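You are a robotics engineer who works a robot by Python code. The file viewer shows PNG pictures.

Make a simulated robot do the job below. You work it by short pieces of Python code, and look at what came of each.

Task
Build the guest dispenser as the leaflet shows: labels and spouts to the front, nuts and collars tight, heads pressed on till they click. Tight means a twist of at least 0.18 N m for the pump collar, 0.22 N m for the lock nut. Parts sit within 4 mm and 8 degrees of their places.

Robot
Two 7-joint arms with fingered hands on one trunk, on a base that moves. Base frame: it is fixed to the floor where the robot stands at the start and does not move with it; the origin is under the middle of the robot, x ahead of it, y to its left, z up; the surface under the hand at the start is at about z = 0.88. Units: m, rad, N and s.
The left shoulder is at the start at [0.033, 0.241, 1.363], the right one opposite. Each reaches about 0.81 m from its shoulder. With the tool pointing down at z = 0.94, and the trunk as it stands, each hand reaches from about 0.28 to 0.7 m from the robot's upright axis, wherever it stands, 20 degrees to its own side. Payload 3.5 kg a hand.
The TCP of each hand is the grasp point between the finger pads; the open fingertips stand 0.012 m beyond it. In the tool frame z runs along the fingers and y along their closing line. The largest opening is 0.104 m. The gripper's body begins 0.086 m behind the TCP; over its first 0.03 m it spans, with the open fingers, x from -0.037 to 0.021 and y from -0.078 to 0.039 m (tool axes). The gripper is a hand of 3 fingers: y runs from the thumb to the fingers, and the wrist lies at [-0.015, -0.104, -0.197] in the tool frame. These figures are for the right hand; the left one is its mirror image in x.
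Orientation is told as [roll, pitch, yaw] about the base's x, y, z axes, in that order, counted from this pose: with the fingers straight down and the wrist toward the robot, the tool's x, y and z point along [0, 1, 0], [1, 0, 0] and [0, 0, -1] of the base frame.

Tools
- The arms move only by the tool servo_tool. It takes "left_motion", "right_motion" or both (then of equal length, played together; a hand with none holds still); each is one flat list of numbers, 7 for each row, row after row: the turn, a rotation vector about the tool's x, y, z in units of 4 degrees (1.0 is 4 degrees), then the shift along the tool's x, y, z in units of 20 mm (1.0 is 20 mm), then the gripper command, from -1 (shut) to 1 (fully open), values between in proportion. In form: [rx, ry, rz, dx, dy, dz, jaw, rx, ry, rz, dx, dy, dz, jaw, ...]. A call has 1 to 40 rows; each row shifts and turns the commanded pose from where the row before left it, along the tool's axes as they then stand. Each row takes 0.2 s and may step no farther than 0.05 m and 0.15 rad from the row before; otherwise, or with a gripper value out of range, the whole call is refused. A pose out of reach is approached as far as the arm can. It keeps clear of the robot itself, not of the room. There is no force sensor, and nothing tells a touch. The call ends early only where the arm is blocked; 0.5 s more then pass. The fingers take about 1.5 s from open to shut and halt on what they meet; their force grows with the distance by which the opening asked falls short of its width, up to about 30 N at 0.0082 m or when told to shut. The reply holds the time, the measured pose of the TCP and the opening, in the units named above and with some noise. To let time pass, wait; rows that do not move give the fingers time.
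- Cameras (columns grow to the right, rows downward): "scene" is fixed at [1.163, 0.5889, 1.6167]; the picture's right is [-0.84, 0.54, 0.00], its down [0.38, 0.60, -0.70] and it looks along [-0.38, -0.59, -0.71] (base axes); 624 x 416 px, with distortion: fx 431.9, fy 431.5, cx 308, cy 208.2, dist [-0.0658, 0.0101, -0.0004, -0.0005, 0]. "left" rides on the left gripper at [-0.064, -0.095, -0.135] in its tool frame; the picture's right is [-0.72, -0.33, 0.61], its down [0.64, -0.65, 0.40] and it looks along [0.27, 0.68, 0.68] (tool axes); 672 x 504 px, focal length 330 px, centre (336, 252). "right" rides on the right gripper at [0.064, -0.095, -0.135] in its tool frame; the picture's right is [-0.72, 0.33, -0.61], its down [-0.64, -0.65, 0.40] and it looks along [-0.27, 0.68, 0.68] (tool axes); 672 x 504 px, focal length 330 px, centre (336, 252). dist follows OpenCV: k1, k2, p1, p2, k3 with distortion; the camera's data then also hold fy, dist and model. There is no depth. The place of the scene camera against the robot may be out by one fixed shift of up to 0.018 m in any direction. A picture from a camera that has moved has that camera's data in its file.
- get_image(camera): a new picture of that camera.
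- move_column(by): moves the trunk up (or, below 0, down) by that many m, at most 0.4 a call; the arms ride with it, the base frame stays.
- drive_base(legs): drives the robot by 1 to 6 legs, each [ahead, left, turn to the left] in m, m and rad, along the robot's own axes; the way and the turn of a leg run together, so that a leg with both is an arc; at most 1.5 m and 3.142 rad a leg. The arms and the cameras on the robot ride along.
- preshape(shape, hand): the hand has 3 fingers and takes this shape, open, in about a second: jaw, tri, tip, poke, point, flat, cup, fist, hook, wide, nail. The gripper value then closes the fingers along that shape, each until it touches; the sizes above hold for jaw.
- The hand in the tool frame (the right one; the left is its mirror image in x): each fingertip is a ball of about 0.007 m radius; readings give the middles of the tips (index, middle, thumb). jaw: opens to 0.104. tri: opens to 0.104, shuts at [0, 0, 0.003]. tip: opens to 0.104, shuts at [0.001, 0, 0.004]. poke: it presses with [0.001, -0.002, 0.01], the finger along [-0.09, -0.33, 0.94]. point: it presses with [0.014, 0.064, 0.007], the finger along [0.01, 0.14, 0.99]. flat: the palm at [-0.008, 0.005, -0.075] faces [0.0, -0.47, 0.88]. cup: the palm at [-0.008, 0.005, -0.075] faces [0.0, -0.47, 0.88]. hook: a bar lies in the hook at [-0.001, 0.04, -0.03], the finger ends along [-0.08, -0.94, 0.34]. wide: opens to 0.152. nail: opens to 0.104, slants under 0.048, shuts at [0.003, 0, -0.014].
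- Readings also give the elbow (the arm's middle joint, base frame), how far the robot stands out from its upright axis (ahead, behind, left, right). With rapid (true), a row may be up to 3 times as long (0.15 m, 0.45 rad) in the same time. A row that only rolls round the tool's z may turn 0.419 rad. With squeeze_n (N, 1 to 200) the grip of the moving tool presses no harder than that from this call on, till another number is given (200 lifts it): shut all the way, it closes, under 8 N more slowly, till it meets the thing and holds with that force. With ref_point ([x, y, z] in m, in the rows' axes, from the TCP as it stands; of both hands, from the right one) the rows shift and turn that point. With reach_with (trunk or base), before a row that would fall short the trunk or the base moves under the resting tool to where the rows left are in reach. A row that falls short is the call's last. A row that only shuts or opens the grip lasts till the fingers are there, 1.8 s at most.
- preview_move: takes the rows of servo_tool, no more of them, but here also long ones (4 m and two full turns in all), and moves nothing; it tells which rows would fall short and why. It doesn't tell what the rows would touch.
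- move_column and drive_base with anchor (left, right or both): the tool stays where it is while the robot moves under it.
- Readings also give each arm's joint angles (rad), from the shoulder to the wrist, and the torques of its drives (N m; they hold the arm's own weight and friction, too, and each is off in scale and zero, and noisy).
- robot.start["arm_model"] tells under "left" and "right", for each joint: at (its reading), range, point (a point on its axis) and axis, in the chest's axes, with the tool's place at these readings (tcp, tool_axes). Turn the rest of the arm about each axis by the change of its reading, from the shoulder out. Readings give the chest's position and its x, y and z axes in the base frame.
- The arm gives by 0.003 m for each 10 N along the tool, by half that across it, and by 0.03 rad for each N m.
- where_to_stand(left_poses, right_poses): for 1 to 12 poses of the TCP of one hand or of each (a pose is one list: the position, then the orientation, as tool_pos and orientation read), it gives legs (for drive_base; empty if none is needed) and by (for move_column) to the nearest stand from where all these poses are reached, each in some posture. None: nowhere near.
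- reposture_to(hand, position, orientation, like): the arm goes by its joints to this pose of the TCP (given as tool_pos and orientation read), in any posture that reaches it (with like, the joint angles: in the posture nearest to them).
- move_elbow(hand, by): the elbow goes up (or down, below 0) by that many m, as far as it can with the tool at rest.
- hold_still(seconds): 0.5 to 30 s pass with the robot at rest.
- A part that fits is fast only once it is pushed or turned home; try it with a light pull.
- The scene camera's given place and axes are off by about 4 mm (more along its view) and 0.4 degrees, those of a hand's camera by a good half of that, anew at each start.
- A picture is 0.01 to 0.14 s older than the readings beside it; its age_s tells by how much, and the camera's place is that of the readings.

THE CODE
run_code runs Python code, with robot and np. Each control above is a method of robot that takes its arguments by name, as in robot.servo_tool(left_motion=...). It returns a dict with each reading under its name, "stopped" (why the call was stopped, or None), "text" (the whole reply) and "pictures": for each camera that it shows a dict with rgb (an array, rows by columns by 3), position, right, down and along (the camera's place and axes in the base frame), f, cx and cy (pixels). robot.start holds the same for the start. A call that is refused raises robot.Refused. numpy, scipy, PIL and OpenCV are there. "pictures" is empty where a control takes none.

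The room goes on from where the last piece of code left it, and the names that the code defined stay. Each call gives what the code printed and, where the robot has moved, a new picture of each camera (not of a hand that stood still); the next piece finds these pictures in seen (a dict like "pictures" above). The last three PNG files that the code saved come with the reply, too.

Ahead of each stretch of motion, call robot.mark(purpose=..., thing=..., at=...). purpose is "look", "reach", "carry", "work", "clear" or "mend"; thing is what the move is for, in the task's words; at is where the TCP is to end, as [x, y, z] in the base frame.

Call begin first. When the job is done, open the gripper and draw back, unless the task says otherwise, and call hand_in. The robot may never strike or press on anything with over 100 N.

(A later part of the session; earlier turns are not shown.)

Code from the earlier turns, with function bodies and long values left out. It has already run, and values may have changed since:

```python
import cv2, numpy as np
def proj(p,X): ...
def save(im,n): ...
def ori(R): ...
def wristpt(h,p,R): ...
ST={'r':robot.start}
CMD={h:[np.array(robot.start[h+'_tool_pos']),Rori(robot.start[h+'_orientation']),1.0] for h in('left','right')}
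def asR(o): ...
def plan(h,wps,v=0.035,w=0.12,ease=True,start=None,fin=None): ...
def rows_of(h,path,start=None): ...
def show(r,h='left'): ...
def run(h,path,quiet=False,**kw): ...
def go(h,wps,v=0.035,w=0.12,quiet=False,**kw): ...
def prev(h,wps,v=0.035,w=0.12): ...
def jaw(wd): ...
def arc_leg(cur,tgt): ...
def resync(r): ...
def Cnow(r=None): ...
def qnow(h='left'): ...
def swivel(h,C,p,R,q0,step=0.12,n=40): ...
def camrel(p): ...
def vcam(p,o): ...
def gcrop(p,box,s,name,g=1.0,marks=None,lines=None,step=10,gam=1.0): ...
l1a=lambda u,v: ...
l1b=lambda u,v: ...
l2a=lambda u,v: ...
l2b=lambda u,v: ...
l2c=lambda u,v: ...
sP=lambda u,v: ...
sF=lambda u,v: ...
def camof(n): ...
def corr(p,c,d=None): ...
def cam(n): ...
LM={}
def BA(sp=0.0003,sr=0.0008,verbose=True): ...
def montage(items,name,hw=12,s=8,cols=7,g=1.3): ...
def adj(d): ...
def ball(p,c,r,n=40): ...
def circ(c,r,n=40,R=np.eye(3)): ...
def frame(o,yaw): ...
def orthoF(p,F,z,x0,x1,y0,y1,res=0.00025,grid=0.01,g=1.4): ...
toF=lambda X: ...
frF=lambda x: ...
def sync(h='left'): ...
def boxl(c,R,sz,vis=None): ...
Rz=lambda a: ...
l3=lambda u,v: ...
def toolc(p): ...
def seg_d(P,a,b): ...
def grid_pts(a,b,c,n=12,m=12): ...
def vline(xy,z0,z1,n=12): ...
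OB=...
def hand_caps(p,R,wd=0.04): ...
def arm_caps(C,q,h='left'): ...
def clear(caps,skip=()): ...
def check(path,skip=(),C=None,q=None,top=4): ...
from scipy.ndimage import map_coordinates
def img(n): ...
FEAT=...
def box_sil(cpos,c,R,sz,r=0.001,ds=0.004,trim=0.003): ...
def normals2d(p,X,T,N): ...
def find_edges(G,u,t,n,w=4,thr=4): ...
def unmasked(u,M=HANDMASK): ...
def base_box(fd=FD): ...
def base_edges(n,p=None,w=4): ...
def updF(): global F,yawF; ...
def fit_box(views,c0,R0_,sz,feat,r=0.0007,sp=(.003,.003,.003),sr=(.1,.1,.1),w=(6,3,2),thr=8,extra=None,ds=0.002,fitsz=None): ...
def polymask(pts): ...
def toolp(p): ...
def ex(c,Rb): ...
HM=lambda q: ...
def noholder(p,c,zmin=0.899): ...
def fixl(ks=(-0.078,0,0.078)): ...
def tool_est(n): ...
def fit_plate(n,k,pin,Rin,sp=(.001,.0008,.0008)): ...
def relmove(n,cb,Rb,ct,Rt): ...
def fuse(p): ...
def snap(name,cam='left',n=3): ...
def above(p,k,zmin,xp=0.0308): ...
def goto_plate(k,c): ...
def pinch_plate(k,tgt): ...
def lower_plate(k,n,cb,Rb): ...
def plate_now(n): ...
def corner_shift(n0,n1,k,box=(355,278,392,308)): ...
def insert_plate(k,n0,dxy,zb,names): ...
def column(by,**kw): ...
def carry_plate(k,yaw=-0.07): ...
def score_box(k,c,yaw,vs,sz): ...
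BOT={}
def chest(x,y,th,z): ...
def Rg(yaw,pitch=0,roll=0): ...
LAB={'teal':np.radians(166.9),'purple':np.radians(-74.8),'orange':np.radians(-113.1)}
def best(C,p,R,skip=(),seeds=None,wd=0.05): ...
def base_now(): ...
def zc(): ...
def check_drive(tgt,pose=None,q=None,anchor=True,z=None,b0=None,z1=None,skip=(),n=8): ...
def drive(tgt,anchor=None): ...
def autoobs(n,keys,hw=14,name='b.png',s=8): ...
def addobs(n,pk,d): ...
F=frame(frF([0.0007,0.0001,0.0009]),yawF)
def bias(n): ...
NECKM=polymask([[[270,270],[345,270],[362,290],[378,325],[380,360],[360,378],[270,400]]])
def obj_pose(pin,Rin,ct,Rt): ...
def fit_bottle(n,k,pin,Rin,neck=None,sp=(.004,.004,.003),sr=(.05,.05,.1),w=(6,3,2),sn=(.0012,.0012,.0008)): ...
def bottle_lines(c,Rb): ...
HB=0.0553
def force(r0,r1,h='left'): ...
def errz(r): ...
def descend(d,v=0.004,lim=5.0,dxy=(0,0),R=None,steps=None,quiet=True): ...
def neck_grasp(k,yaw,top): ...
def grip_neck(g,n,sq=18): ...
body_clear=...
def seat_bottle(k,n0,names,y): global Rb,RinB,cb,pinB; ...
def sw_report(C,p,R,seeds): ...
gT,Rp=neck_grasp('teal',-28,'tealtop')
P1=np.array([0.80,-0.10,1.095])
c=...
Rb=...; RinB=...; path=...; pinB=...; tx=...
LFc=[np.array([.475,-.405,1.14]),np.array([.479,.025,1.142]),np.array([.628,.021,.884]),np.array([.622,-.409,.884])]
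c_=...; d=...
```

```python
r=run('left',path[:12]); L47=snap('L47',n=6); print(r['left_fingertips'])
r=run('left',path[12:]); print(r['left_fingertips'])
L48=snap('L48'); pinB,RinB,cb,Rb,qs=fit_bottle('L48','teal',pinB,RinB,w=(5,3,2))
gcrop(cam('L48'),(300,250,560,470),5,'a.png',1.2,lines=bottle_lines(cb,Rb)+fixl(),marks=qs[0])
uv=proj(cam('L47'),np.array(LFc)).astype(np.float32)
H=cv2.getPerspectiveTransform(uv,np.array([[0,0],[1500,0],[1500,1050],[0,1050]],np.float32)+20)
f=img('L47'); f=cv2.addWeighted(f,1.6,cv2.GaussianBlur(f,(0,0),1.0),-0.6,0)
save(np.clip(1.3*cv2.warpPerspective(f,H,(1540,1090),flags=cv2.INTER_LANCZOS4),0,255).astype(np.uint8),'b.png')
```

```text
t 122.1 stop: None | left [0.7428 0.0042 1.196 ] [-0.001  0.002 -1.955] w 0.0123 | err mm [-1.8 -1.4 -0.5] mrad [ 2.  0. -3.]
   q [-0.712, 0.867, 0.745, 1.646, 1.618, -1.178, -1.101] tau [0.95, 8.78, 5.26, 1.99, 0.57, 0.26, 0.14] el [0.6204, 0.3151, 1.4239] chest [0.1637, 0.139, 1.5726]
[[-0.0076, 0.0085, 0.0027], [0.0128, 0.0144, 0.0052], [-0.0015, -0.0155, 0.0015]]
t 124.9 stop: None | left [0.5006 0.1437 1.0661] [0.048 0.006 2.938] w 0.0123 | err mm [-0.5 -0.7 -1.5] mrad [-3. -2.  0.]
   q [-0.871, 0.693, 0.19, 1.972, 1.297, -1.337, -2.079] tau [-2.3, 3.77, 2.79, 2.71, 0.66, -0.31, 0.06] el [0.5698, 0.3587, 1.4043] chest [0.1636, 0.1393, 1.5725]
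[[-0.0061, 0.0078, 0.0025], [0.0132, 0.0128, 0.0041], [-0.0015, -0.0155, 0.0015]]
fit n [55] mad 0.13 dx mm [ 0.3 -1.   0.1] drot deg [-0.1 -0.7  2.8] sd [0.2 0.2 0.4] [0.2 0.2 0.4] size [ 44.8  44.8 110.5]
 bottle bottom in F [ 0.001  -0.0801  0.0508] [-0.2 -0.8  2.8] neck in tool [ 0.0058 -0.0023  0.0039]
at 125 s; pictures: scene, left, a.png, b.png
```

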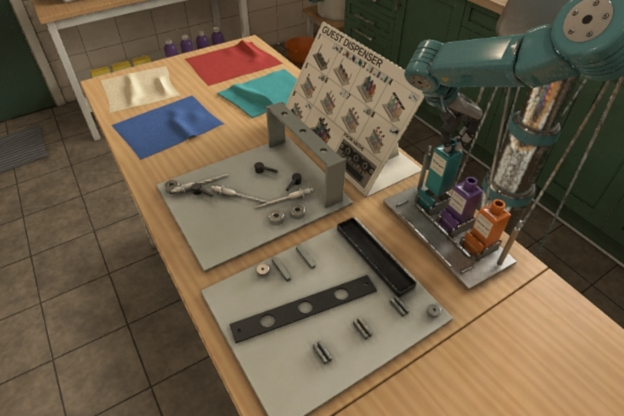

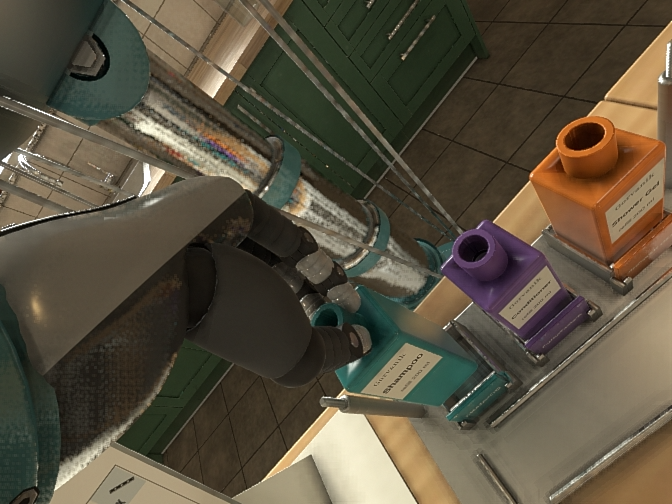

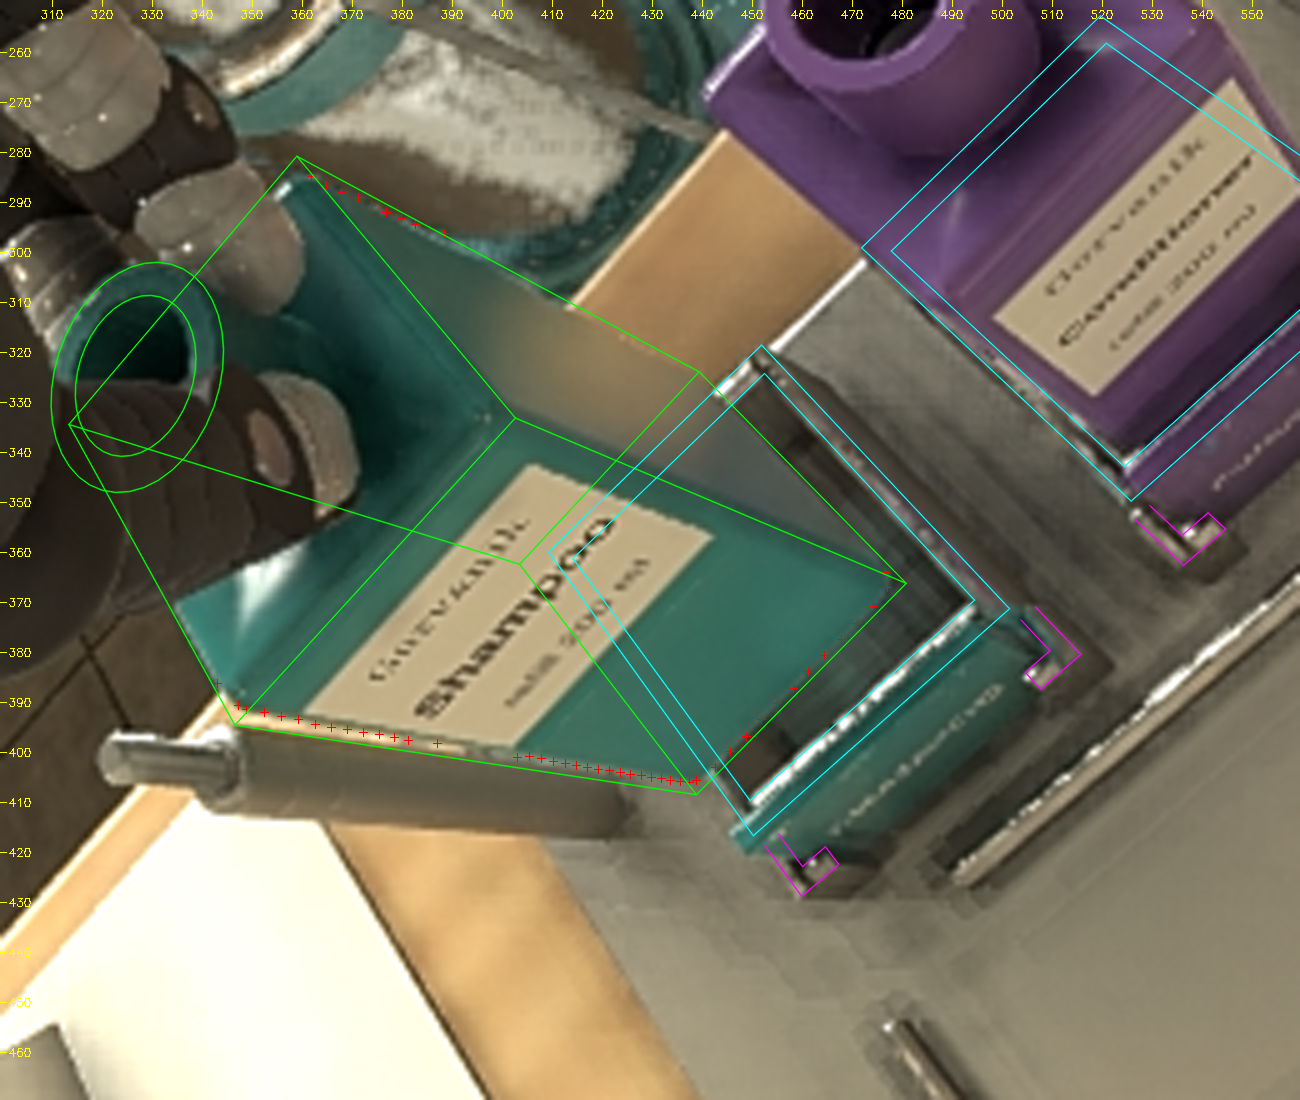

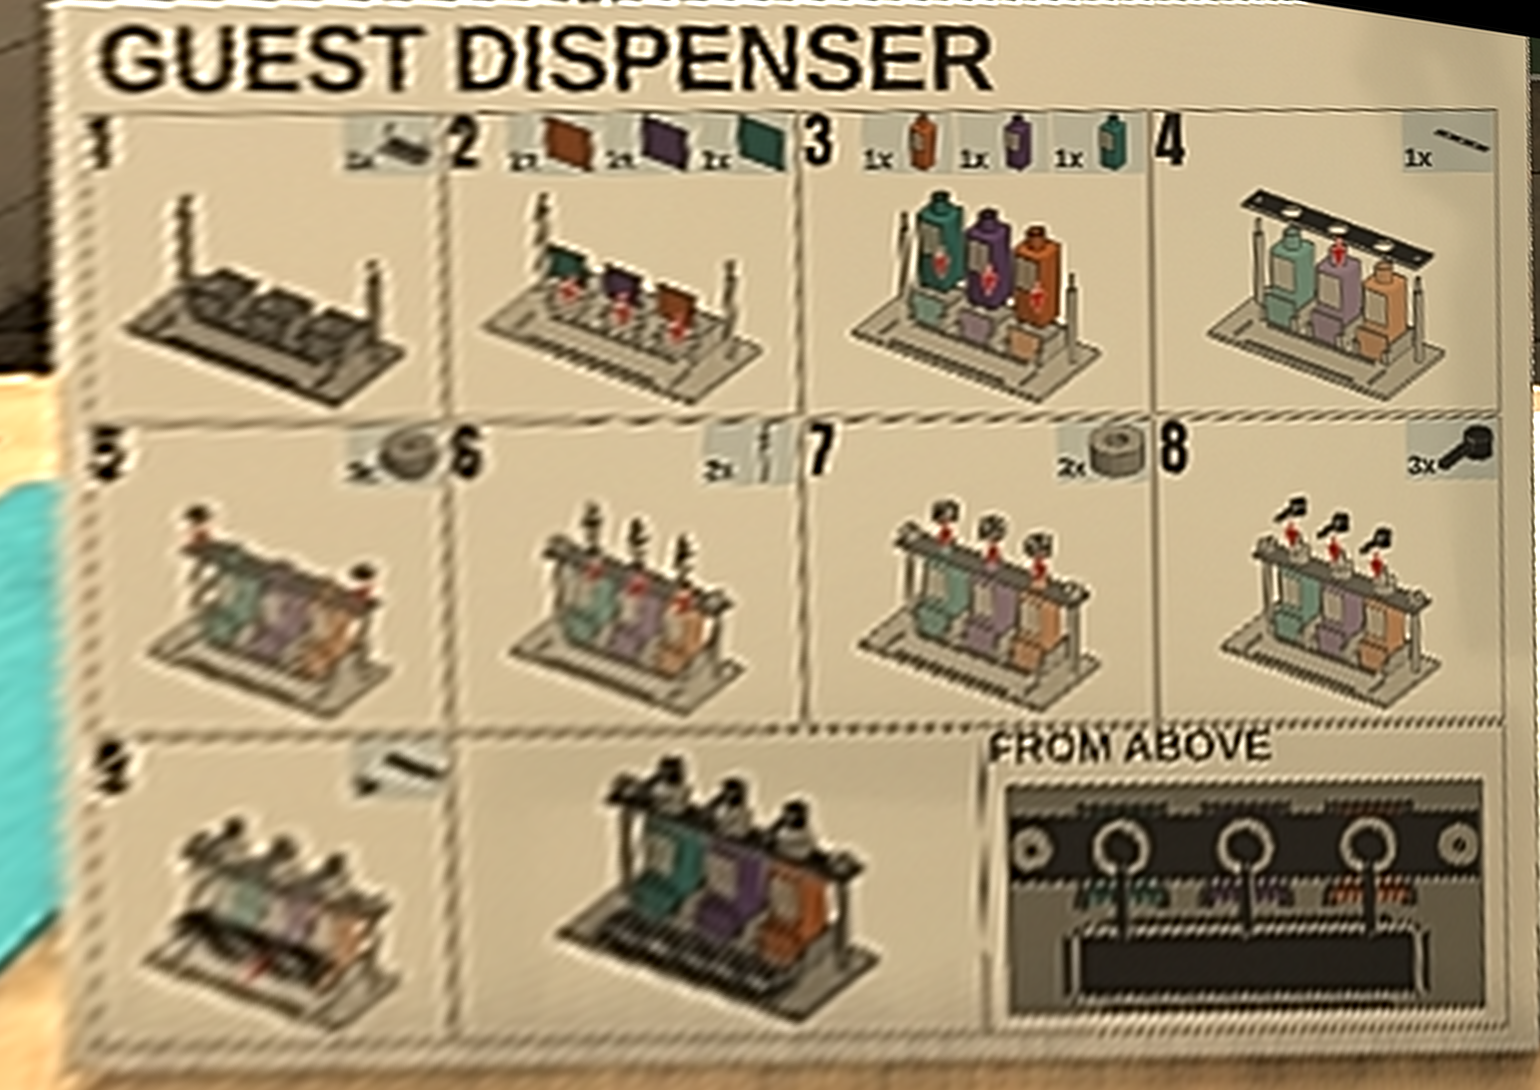

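```python
def find_edges(G,u,t,n,w=4,thr=4):
    s=np.arange(-w-1,w+1.01,0.25); chans=[G] if G.ndim==2 else [G[...,i] for i in range(G.shape[2])]; D=[]
    for Gc in chans:
        prof=0
        for k in(-1,0,1):
            q=u[:,None]+s[None,:,None]*n[:,None]+k*t[:,None]; prof=prof+map_coordinates(Gc,[q[...,1],q[...,0]],order=1,mode='nearest')/3
        D.append(prof[:,:-6]-prof[:,6:])
    d=D[0] if G.ndim==2 else np.sqrt(np.mean(np.square(D),0)); sc=s[3:-3]; i=d.argmax(1); off=[]
    for a,j in zip(d,i):
        lo,hi=max(0,j-4),min(len(a),j+5); ww=np.clip(a[lo:hi]-0.5*a[j],0,None); off.append((ww*sc[lo:hi]).sum()/max(1e-9,ww.sum()))
    off=np.array(off); ok=(d.max(1)>thr)&(i>0)&(i<d.shape[1]-1)&(u[:,0]>3)&(u[:,0]<G.shape[1]-4)&(u[:,1]>3)&(u[:,1]<G.shape[0]-4)
    return u+off[:,None]*n,ok,off
FEAT['any']=lambda I:I
pinB,RinB,cb,Rb,qs=fit_bottle('L48','any',pinB,RinB,w=(2,2))
gcrop(cam('L48'),(320,270,520,430),6,'b.png',1.4,lines=bottle_lines(cb,Rb),marks=qs[0])
```

```text
fit n [78] mad 0.33 dx mm [-0.2  0.  -0.2] drot deg [ 0.3 -0.3 -0.1] sd [0.2 0.1 0.3] [0.1 0.2 0.4] size [ 44.8  44.8 110.5]
 bottle bottom in F [ 0.0009 -0.0798  0.0506] [ 0.1 -1.1  2.7] neck in tool [ 0.0062 -0.0018  0.004 ]
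at 125 s; pictures: b.png
```

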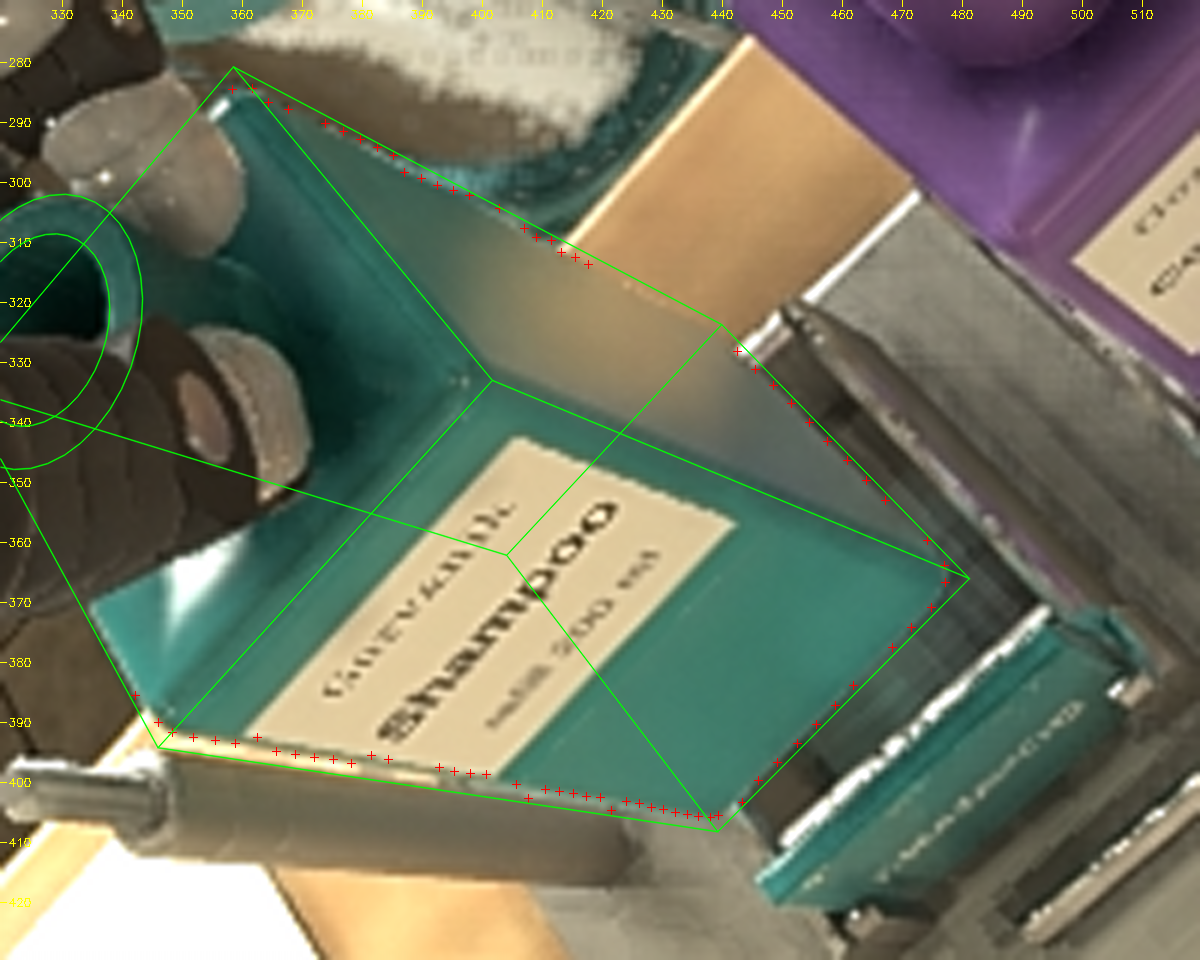

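```python
ok=seat_bottle('any','L48',('L49','L50'),-0.078); print(ok)
```

```text
t 126.1 stop: None | left [0.5008 0.1459 1.0513] [ 0.049 -0.014  2.894] w 0.0116 | err mm [-2.3 -0.5 -0.7] mrad [ 1. -1.  3.]
   q [-0.822, 0.7, 0.141, 1.899, 1.306, -1.344, -2.145] tau [-2.16, 4.13, 2.69, 2.83, 0.54, -0.28, 0.09] el [0.5684, 0.3502, 1.3973] chest [0.1635, 0.1393, 1.5725]
fit n [72] mad 0.23 dx mm [-0.6 -0.3 -0.5] drot deg [ 0.2  0.6 -1.3] sd [0.2 0.2 0.8] [0.1 0.2 0.6] size [ 44.8  44.8 110.5]
 bottle bottom in F [-0.0024 -0.0772  0.0352] [ 0.4  0.6 -1.2] neck in tool [ 0.0068 -0.0019  0.0046]
  down 3.0 mm: force [-0.6 -0.2 -0.9] give mm [ 1.5  0.6 -0.3] w 0.012
  down 9.2 mm: force [-0.1  0.1  1.8] give mm [1.  0.4 1. ] w 0.012
  down 32.2 mm: force [-0.   0.2  1.8] give mm [ 1.4  2.1 -0.4] w 0.012
  down 2.5 mm: force [1.2 1.2 4.9] give mm [ 0.9 -0.9  1.6] w 0.012
bottom [ 0.0013 -0.0772  0.0015]
True
at 130 s; pictures: scene, left, a.png
```

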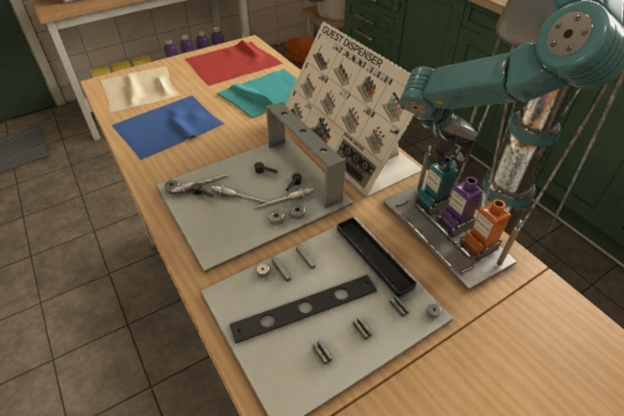

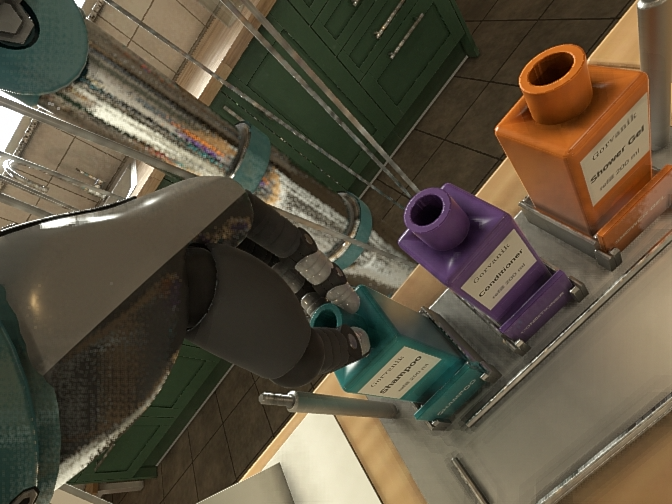

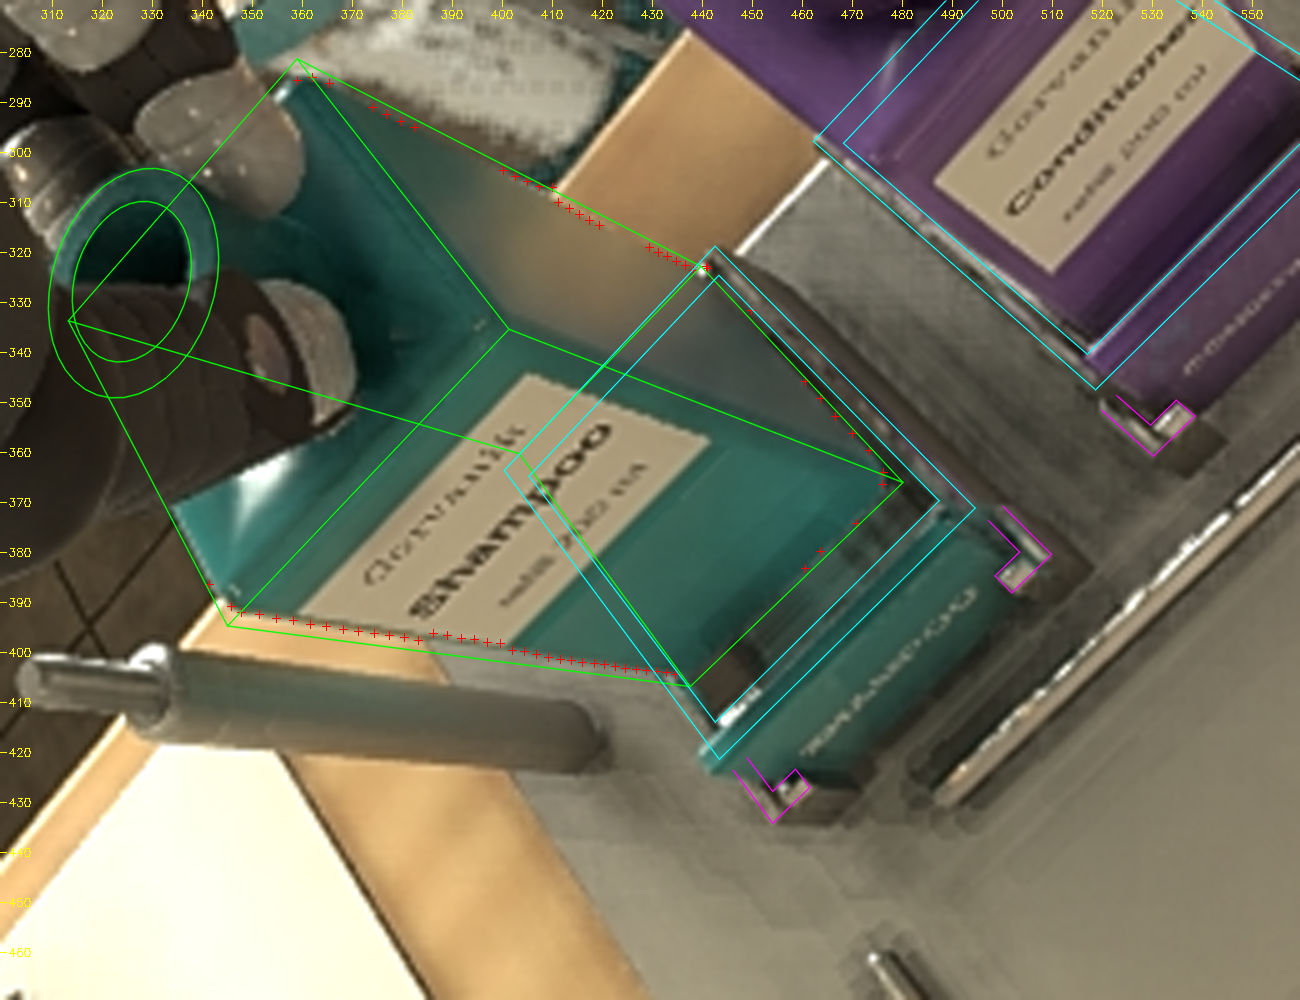

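```python
OB['bT']=(vline(frF([0,-.078,0]),.89,1.0),.03)
p,R,_=CMD['left']
robot.mark(purpose='clear',thing='teal bottle',at=list(p+[0.03,0.01,0.06]))
r=run('left',[(p,R,jaw(0.038))],quiet=True)
path=plan('left',[(p+[0,0,0.03],None,jaw(0.042)),(p+[0.035,0.015,0.06],Rz(0.15)@R,jaw(0.046))],v=0.025); check(path,skip=('bT',)); r=run('left',path)
L51=snap('L51'); S51=snap('S51','scene',8)
gcrop(cam('L51'),(250,50,672,450),3,'a.png',1.3,lines=sum([bottle_lines(frF([0,y,HB]),F[1]) for y in(-.078,0,.078)],[])+[circ(frF([0,y,.136]),.004) for y in(-.135,.135)]+[circ(frF([0,y,.114]),.007) for y in(-.135,.135)])
d=LM['barh2']-LM['barh1']; yawB=np.arctan2(d[1],d[0]); cB=(LM['barh1']+LM['barh2'])/2; FB=frame(cB,yawB-np.pi/2); print(cB,np.degrees(yawB),np.linalg.norm(d))
save(np.vstack([orthoF(cam(n),FB,0,-0.03,0.03,-0.16,0.16,0.0002,0.01,2.2) for n in('L17','L18','L10','L3')]),'b.png')
```

```text
clearance [((0.051, 1), ('idx', 'bP')), ((0.058, 1), ('th', 'bP')), ((0.058, 1), ('th', 'postR')), ((0.064, 1), ('mid', 'bP'))] q end [-0.98  0.7   0.35  1.91  1.44 -1.32 -2.15]
t 132.8 stop: None | left [0.5387 0.1614 1.0789] [ 0.06  -0.001  3.062] w 0.0458 | err mm [-0.2 -0.1  1.6] mrad [-4. -1.  1.]
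   q [-0.977, 0.686, 0.363, 1.916, 1.435, -1.328, -2.152] tau [-3.89, 3.94, 3.21, 2.66, 0.42, -0.26, 0.13] el [0.5662, 0.3768, 1.4211] chest [0.1645, 0.1396, 1.5717]
[0.922  0.212  0.8927] -10.225555879977346 0.26984676868576585
at 133 s; pictures: scene, left, a.png, b.png
```

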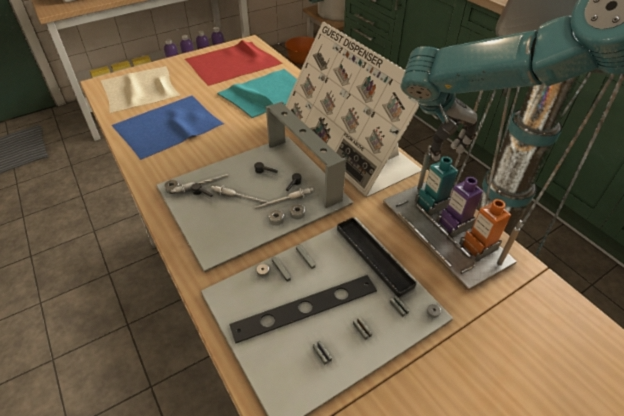

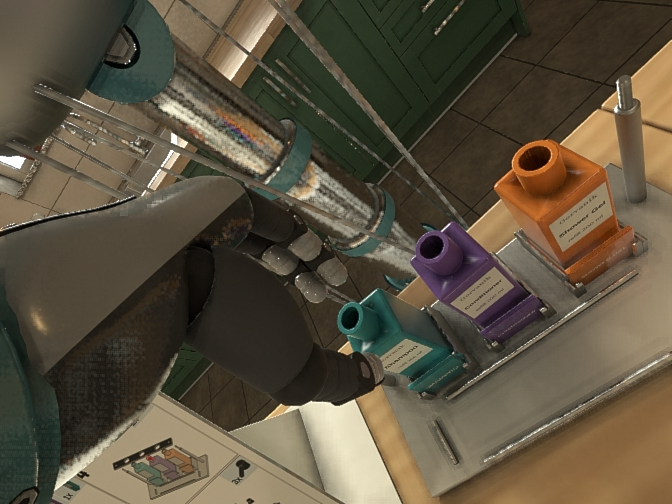

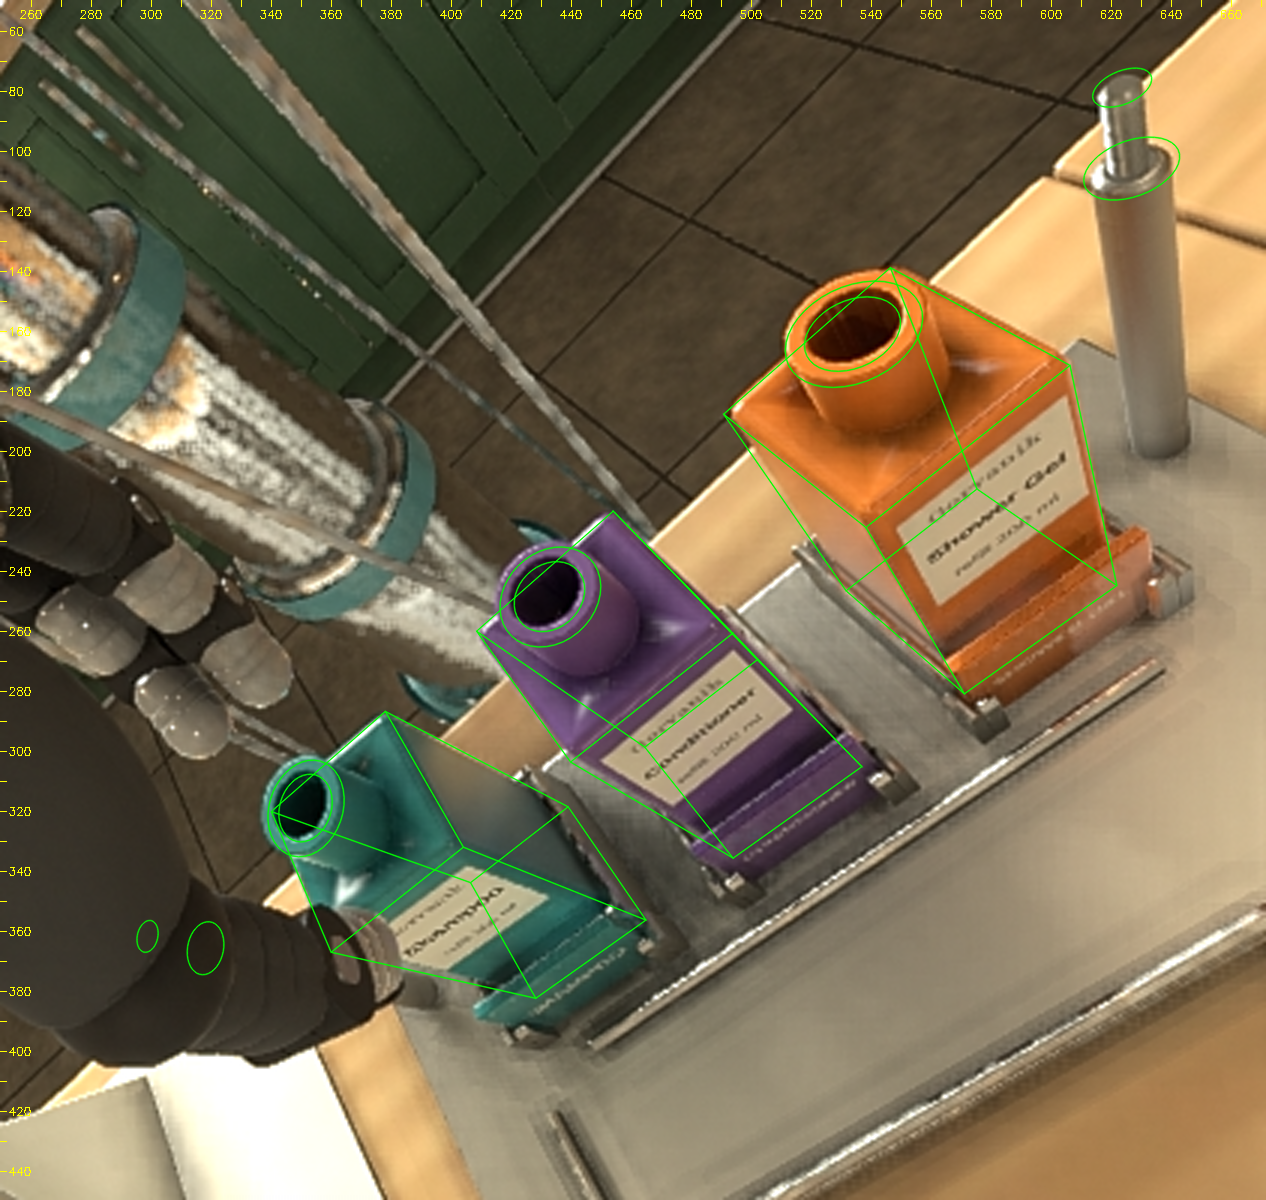

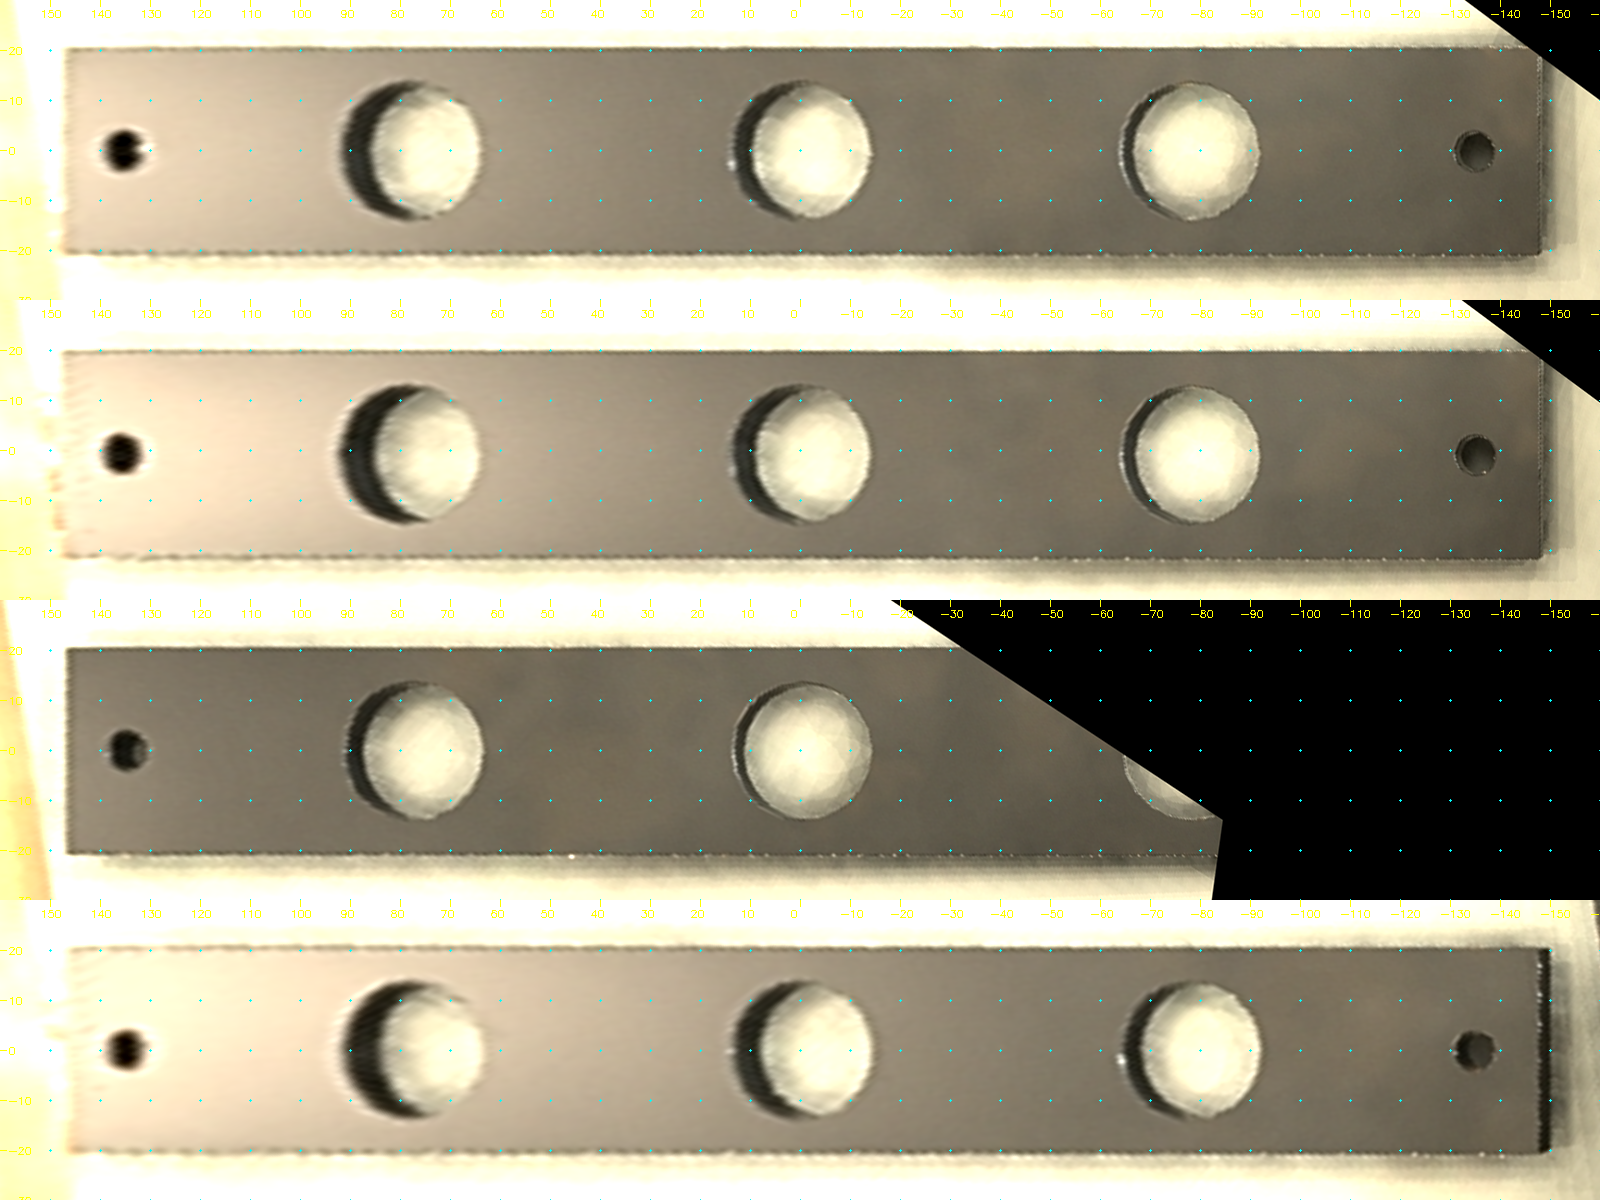

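```python
b=base_now(); print(b)
gB=np.array([cB[0],cB[1],0.903])
for yaw,seed in((np.degrees(yawB)-90,[0,1.3,0,0.6,1.5,-0.8,-1.2]),(np.degrees(yawB)+90,[0,1.1,-0.3,1.0,0.0,-1.0,2.4])):
    R=Rg(np.radians(yaw)); print('yaw',yaw,'wrist',wristpt('left',gB,R))
    for st,z in((b,1.3),(b,1.22),((0.17,0.28,-1.55),1.25)):
        print('  ',st,z); sw_report(chest(*st,z),gB,R,[seed])
```

```text
[ 0.1637  0.1368 -1.374 ]
yaw -100.22555587997735 wrist [0.9553 0.3117 1.1   ]
   [ 0.1637  0.1368 -1.374 ] 1.3
   none
   [ 0.1637  0.1368 -1.374 ] 1.22
   none
   (0.17, 0.28, -1.55) 1.25
    0.07 (0.128, 'upper', 'bO') [-1.08  1.12  0.88  0.64  2.39 -1.29 -1.75] [0.69 0.34 1.19]
    0.46 (0.097, 'upper', 'bO') [-0.63  1.    1.3   0.64  1.56 -1.54 -1.64] [0.68 0.33 1.14]
    0.21 (0.083, 'upper', 'bO') [-0.16  0.98  1.73  0.64  0.73 -1.79 -1.76] [0.68 0.28 1.11]
    0.13 (0.096, 'upper', 'bP') [ 0.28  1.07  2.14  0.64 -0.11 -1.87 -2.01] [0.69 0.23 1.13]
    0.04 (0.123, 'upper', 'bP') [ 0.72  1.24  2.52  0.64 -0.96 -1.74 -2.25] [0.7  0.21 1.17]
yaw 79.77444412002265 wrist [0.8888 0.1124 1.1   ]
   [ 0.1637  0.1368 -1.374 ] 1.3
    0.03 (0.137, 'upper', 'leaflet') [-1.12  1.36  0.53  1.13  1.23 -1.34  2.32] [0.69 0.24 1.26]
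    0.3 (0.114, 'upper', 'bP') [-0.47  0.97  0.69  1.13  0.49 -1.71  2.01] [0.65 0.25 1.15]
    0.26 (0.049, 'upper', 'bP') [ 0.04  0.68  1.08  1.13 -0.34 -1.75  1.53] [0.62 0.17 1.08]
    0.6 (0.028, 'upper', 'leaflet') [ 0.6   0.57  1.56  1.13 -1.13 -1.41  1.16] [0.61 0.06 1.09]
    0.53 (0.056, 'upper', 'leaflet') [ 1.16  0.67  2.04  1.13 -1.91 -0.91  1.13] [ 0.65 -0.    1.19]
   [ 0.1637  0.1368 -1.374 ] 1.22
    0.04 (0.035, 'upper', 'bP') [-0.39  0.9   1.    1.32  0.23 -1.97  1.77] [0.64 0.24 1.06]
    0.07 (0.049, 'upper', 'bP') [-0.52  0.96  0.98  1.32  0.39 -1.94  1.87] [0.65 0.26 1.08]
    0.11 (0.064, 'upper', 'bP') [-0.66  1.01  0.97  1.32  0.55 -1.89  1.97] [0.66 0.27 1.1 ]
    0.17 (0.079, 'upper', 'bP') [-0.81  1.06  0.97  1.32  0.7  -1.84  2.05] [0.66 0.27 1.13]
    0.18 (0.083, 'upper', 'leaflet') [-0.97  1.11  0.99  1.32  0.83 -1.77  2.12] [0.67 0.28 1.15]
   (0.17, 0.28, -1.55) 1.25
    0.04 (0.073, 'upper', 'bO') [-0.34  0.96  0.84  1.17  0.35 -1.96  2.02] [0.67 0.29 1.1 ]
    0.08 (0.087, 'upper', 'bO') [-0.46  1.02  0.79  1.17  0.52 -1.92  2.11] [0.68 0.3  1.12]
    0.14 (0.101, 'upper', 'bO') [-0.58  1.09  0.76  1.17  0.69 -1.87  2.19] [0.69 0.3  1.14]
    0.21 (0.115, 'upper', 'bO') [-0.72  1.15  0.75  1.17  0.84 -1.8   2.26] [0.69 0.3  1.16]
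    0.27 (0.128, 'upper', 'bO') [-0.88  1.21  0.75  1.17  0.98 -1.73  2.32] [0.7  0.3  1.18]
    0.1 (0.138, 'upper', 'bO') [-1.05  1.27  0.79  1.17  1.11 -1.65  2.36] [0.7 0.3 1.2]
at 133 s; pictures: none, as the robot has not moved
```

```python
P1=np.array([0.78,0.19,1.02]); STL=(0.167,0.275,-1.55)
path=plan('left',[([0.64,0.175,1.07],Rg(-2.5)),(P1,Rg(-1.575))],v=0.04,w=0.14)
q=check(path); tx=robot.preview_move(left_motion=rows_of('left',path))['text']; print(tx)
C,q,pp,RR=check_drive(STL,path[-1],q,anchor=False)
C,q,pp,RR=check_drive(np.array(STL)+[0,0,1e-6],(pp,RR),q,b0=STL,z1=1.26)
RB=Rg(yawB-np.pi/2); check(plan('left',[(gB+[0,0,0.035],RB),(gB,RB)],start=(pp,RR,0)),C=C,q=q)
if 'short' not in tx:
    robot.mark(purpose='reach',thing='lock bar',at=list(gB))
    r=run('left',path); L52=snap('L52')
    r=drive(STL); L53=snap('L53')
    r=column(1.26-zc(),anchor='left'); print(clear(arm_caps(Cnow(),qnow()))[:2])
    r=robot.preshape(shape='nail',hand='left'); ST['r']=r; CMD['left'][2]=1.0; show(r); print(r['left_fingertips'])
```

```text
clearance [((0.072, 1), ('mid', 'bT')), ((0.075, 1), ('idx', 'bT')), ((0.079, 1), ('idx', 'bP')), ((0.088, 1), ('mid', 'bP'))] q end [-0.64  0.6   0.75  0.94  1.77 -1.03 -1.73]
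every row is in reach
left fingertips at the last pose, as now bent (base frame): [[0.773, 0.16, 1.016], [0.79, 0.16, 1.017], [0.779, 0.221, 1.017]]
  drive: worst (0.143, 'idx', 'beam', np.float64(0.163), True) max x 0.167 ik True q [-0.63  0.61  0.74  0.94  1.77 -1.02 -1.72] tool [0.7831 0.2195 1.02  ]
  drive: worst (0.106, 'upper', 'postL', np.float64(0.167), True) max x 0.167 ik True q [-1.12  0.54  1.54  1.74  1.84 -1.47 -1.06] tool [0.7831 0.2195 1.02  ]
  clearance [((0.107, 1), ('upper', 'postL')), ((0.116, 7), ('upper', 'bO')), ((0.129, 1), ('fore', 'postL')), ((0.129, 7), ('upper', 'bP'))] q end [-0.73  1.06  1.1   0.54  1.83 -1.46 -1.72]
t 136.0 stop: None | left [0.7793 0.1906 1.0206] [ 0.001  0.001 -1.578] w 0.0458 | err mm [-0.7  0.6  0.6] mrad [ 1. -1. -3.]
   q [-0.639, 0.588, 0.768, 0.946, 1.749, -1.035, -1.728] tau [-3.33, 8.83, 3.37, 2.02, 0.63, -0.14, 0.06] el [0.5619, 0.3251, 1.3667] chest [0.1645, 0.1396, 1.5718]
base [0.1671, 0.276, -1.554]
t 138.0 stop: None | left [0.7827 0.2175 1.0202] [ 0.001  0.002 -1.754] w 0.0458 | err mm [0. 0. 0.] mrad [0. 0. 0.]
   q [-0.635, 0.588, 0.768, 0.942, 1.749, -1.035, -1.73] tau [-3.73, 8.29, 3.61, 2.0, 0.5, -0.02, 0.13] el [0.589, 0.3911, 1.3654] chest [0.1672, 0.2755, 1.5728]
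t 143.0 stop: None | left [0.7823 0.2193 1.0212] [ 0.001  0.    -1.754] w 0.0458 | err mm [-0.4  1.8  1. ] mrad [-2.  0. -0.]
   q [-1.171, 0.525, 1.531, 1.742, 1.894, -1.419, -1.086] tau [-7.01, 3.31, 5.97, 0.96, 0.61, 0.3, 0.09] el [0.5806, 0.4672, 1.1801] chest [0.1673, 0.2474, 1.2575]
   chest axes [[0.0164, -0.9959, -0.089], [0.9999, 0.0165, 0.0], [0.0015, -0.089, 0.996]] right [-0.1851, -0.1886, 1.0949]
[(0.115, 'upper', 'postL'), (0.132, 'upper', 'bO')]
t 143.9 stop: None | left [0.7823 0.2193 1.0209] [ 0.001  0.    -1.754] w 0.0964 | err mm [-0.4  1.8  0.7] mrad [-2.  0. -0.]
   q [-1.171, 0.527, 1.529, 1.742, 1.892, -1.419, -1.087] tau [-6.48, 2.78, 5.85, 1.07, 0.56, 0.35, 0.08] el [0.5787, 0.4686, 1.1795] chest [0.1673, 0.2476, 1.2577]
[[0.0006, 0.0579, 0.0018], [0.0092, -0.0042, -0.0438], [-0.0002, -0.0588, 0.0023]]
at 144 s; pictures: scene, right, left
```

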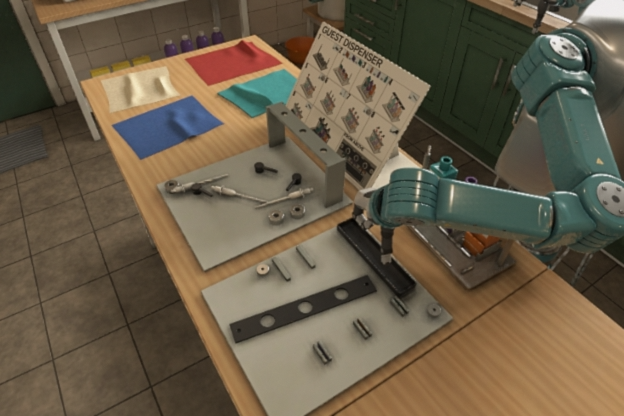

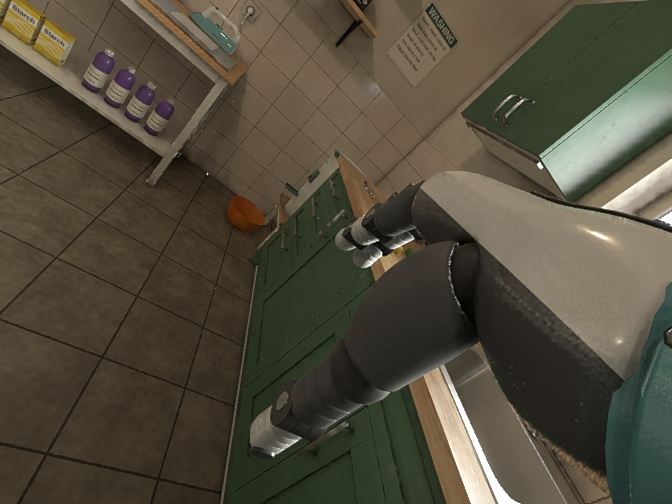

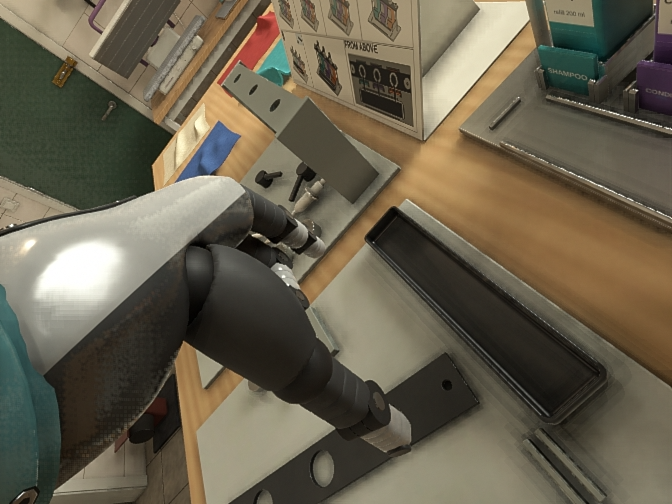

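```python
L54=snap('L54')
path=plan('left',[([cB[0]-0.015,cB[1],0.955],RB,jaw(0.05)),([cB[0],cB[1],0.925],RB,jaw(0.05))],v=0.04)
full=path+[(np.array([cB[0],cB[1],0.895]),RB,jaw(0.05))]; check(full); tx=robot.preview_move(left_motion=rows_of('left',full))['text']; print(tx)
if 'short' not in tx:
    r=run('left',path); print(r['left_fingertips']); L55=snap('L55'); print(bias('L55'))
    BARSZ=(0.041,0.294,0.005)
    def bar_lines(c,R): return boxl(c,R,BARSZ)+[circ(c+R@[0,y,0.0025],r_,R=R) for y,r_ in((-.135,.0042),(-.078,.0138),(0,.0138),(.078,.0138),(.135,.0042))]
    t,R=toolp(cam('L55')); T=np.array(r['left_fingertips'])
    gcrop(cam('L55'),(160,130,640,504),2,'a.png',1.5,lines=bar_lines(cB-[0,0,0.0025],FB[1]))
    gcrop(cam('L55'),(280,220,450,410),6,'b.png',1.5,lines=[ball(cam('L55'),t+R@x,0.007) for x in T[[0,2]]])
```

```text
clearance [((0.109, 1), ('upper', 'postL')), ((0.114, 7), ('upper', 'bO')), ((0.125, 7), ('upper', 'bP')), ((0.131, 1), ('fore', 'postL'))] q end [-0.69  1.07  1.08  0.49  1.85 -1.45 -1.75]
every row is in reach
left fingertips at the last pose, as now bent (base frame): [[0.91, 0.156, 0.893], [0.93, 0.215, 0.942], [0.931, 0.271, 0.893]]
t 148.1 stop: None | left [0.9199 0.2142 0.9237] [-0.001 -0.002 -1.753] w 0.0531 | err mm [-2.1  2.2 -1.3] mrad [-2.  1. -4.]
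   q [-0.682, 1.009, 1.326, 0.635, 1.616, -1.559, -1.651] tau [-3.64, 10.11, 3.54, 2.56, 0.52, 0.1, 0.13] el [0.6796, 0.3269, 1.1533] chest [0.1673, 0.2474, 1.257]
[[-0.001, 0.0275, -0.0097], [0.0089, -0.0039, -0.0486], [-0.0005, -0.0291, -0.0103]]
[-0.0016  0.0016 -0.0007]
at 148 s; pictures: scene, left, a.png, b.png
```

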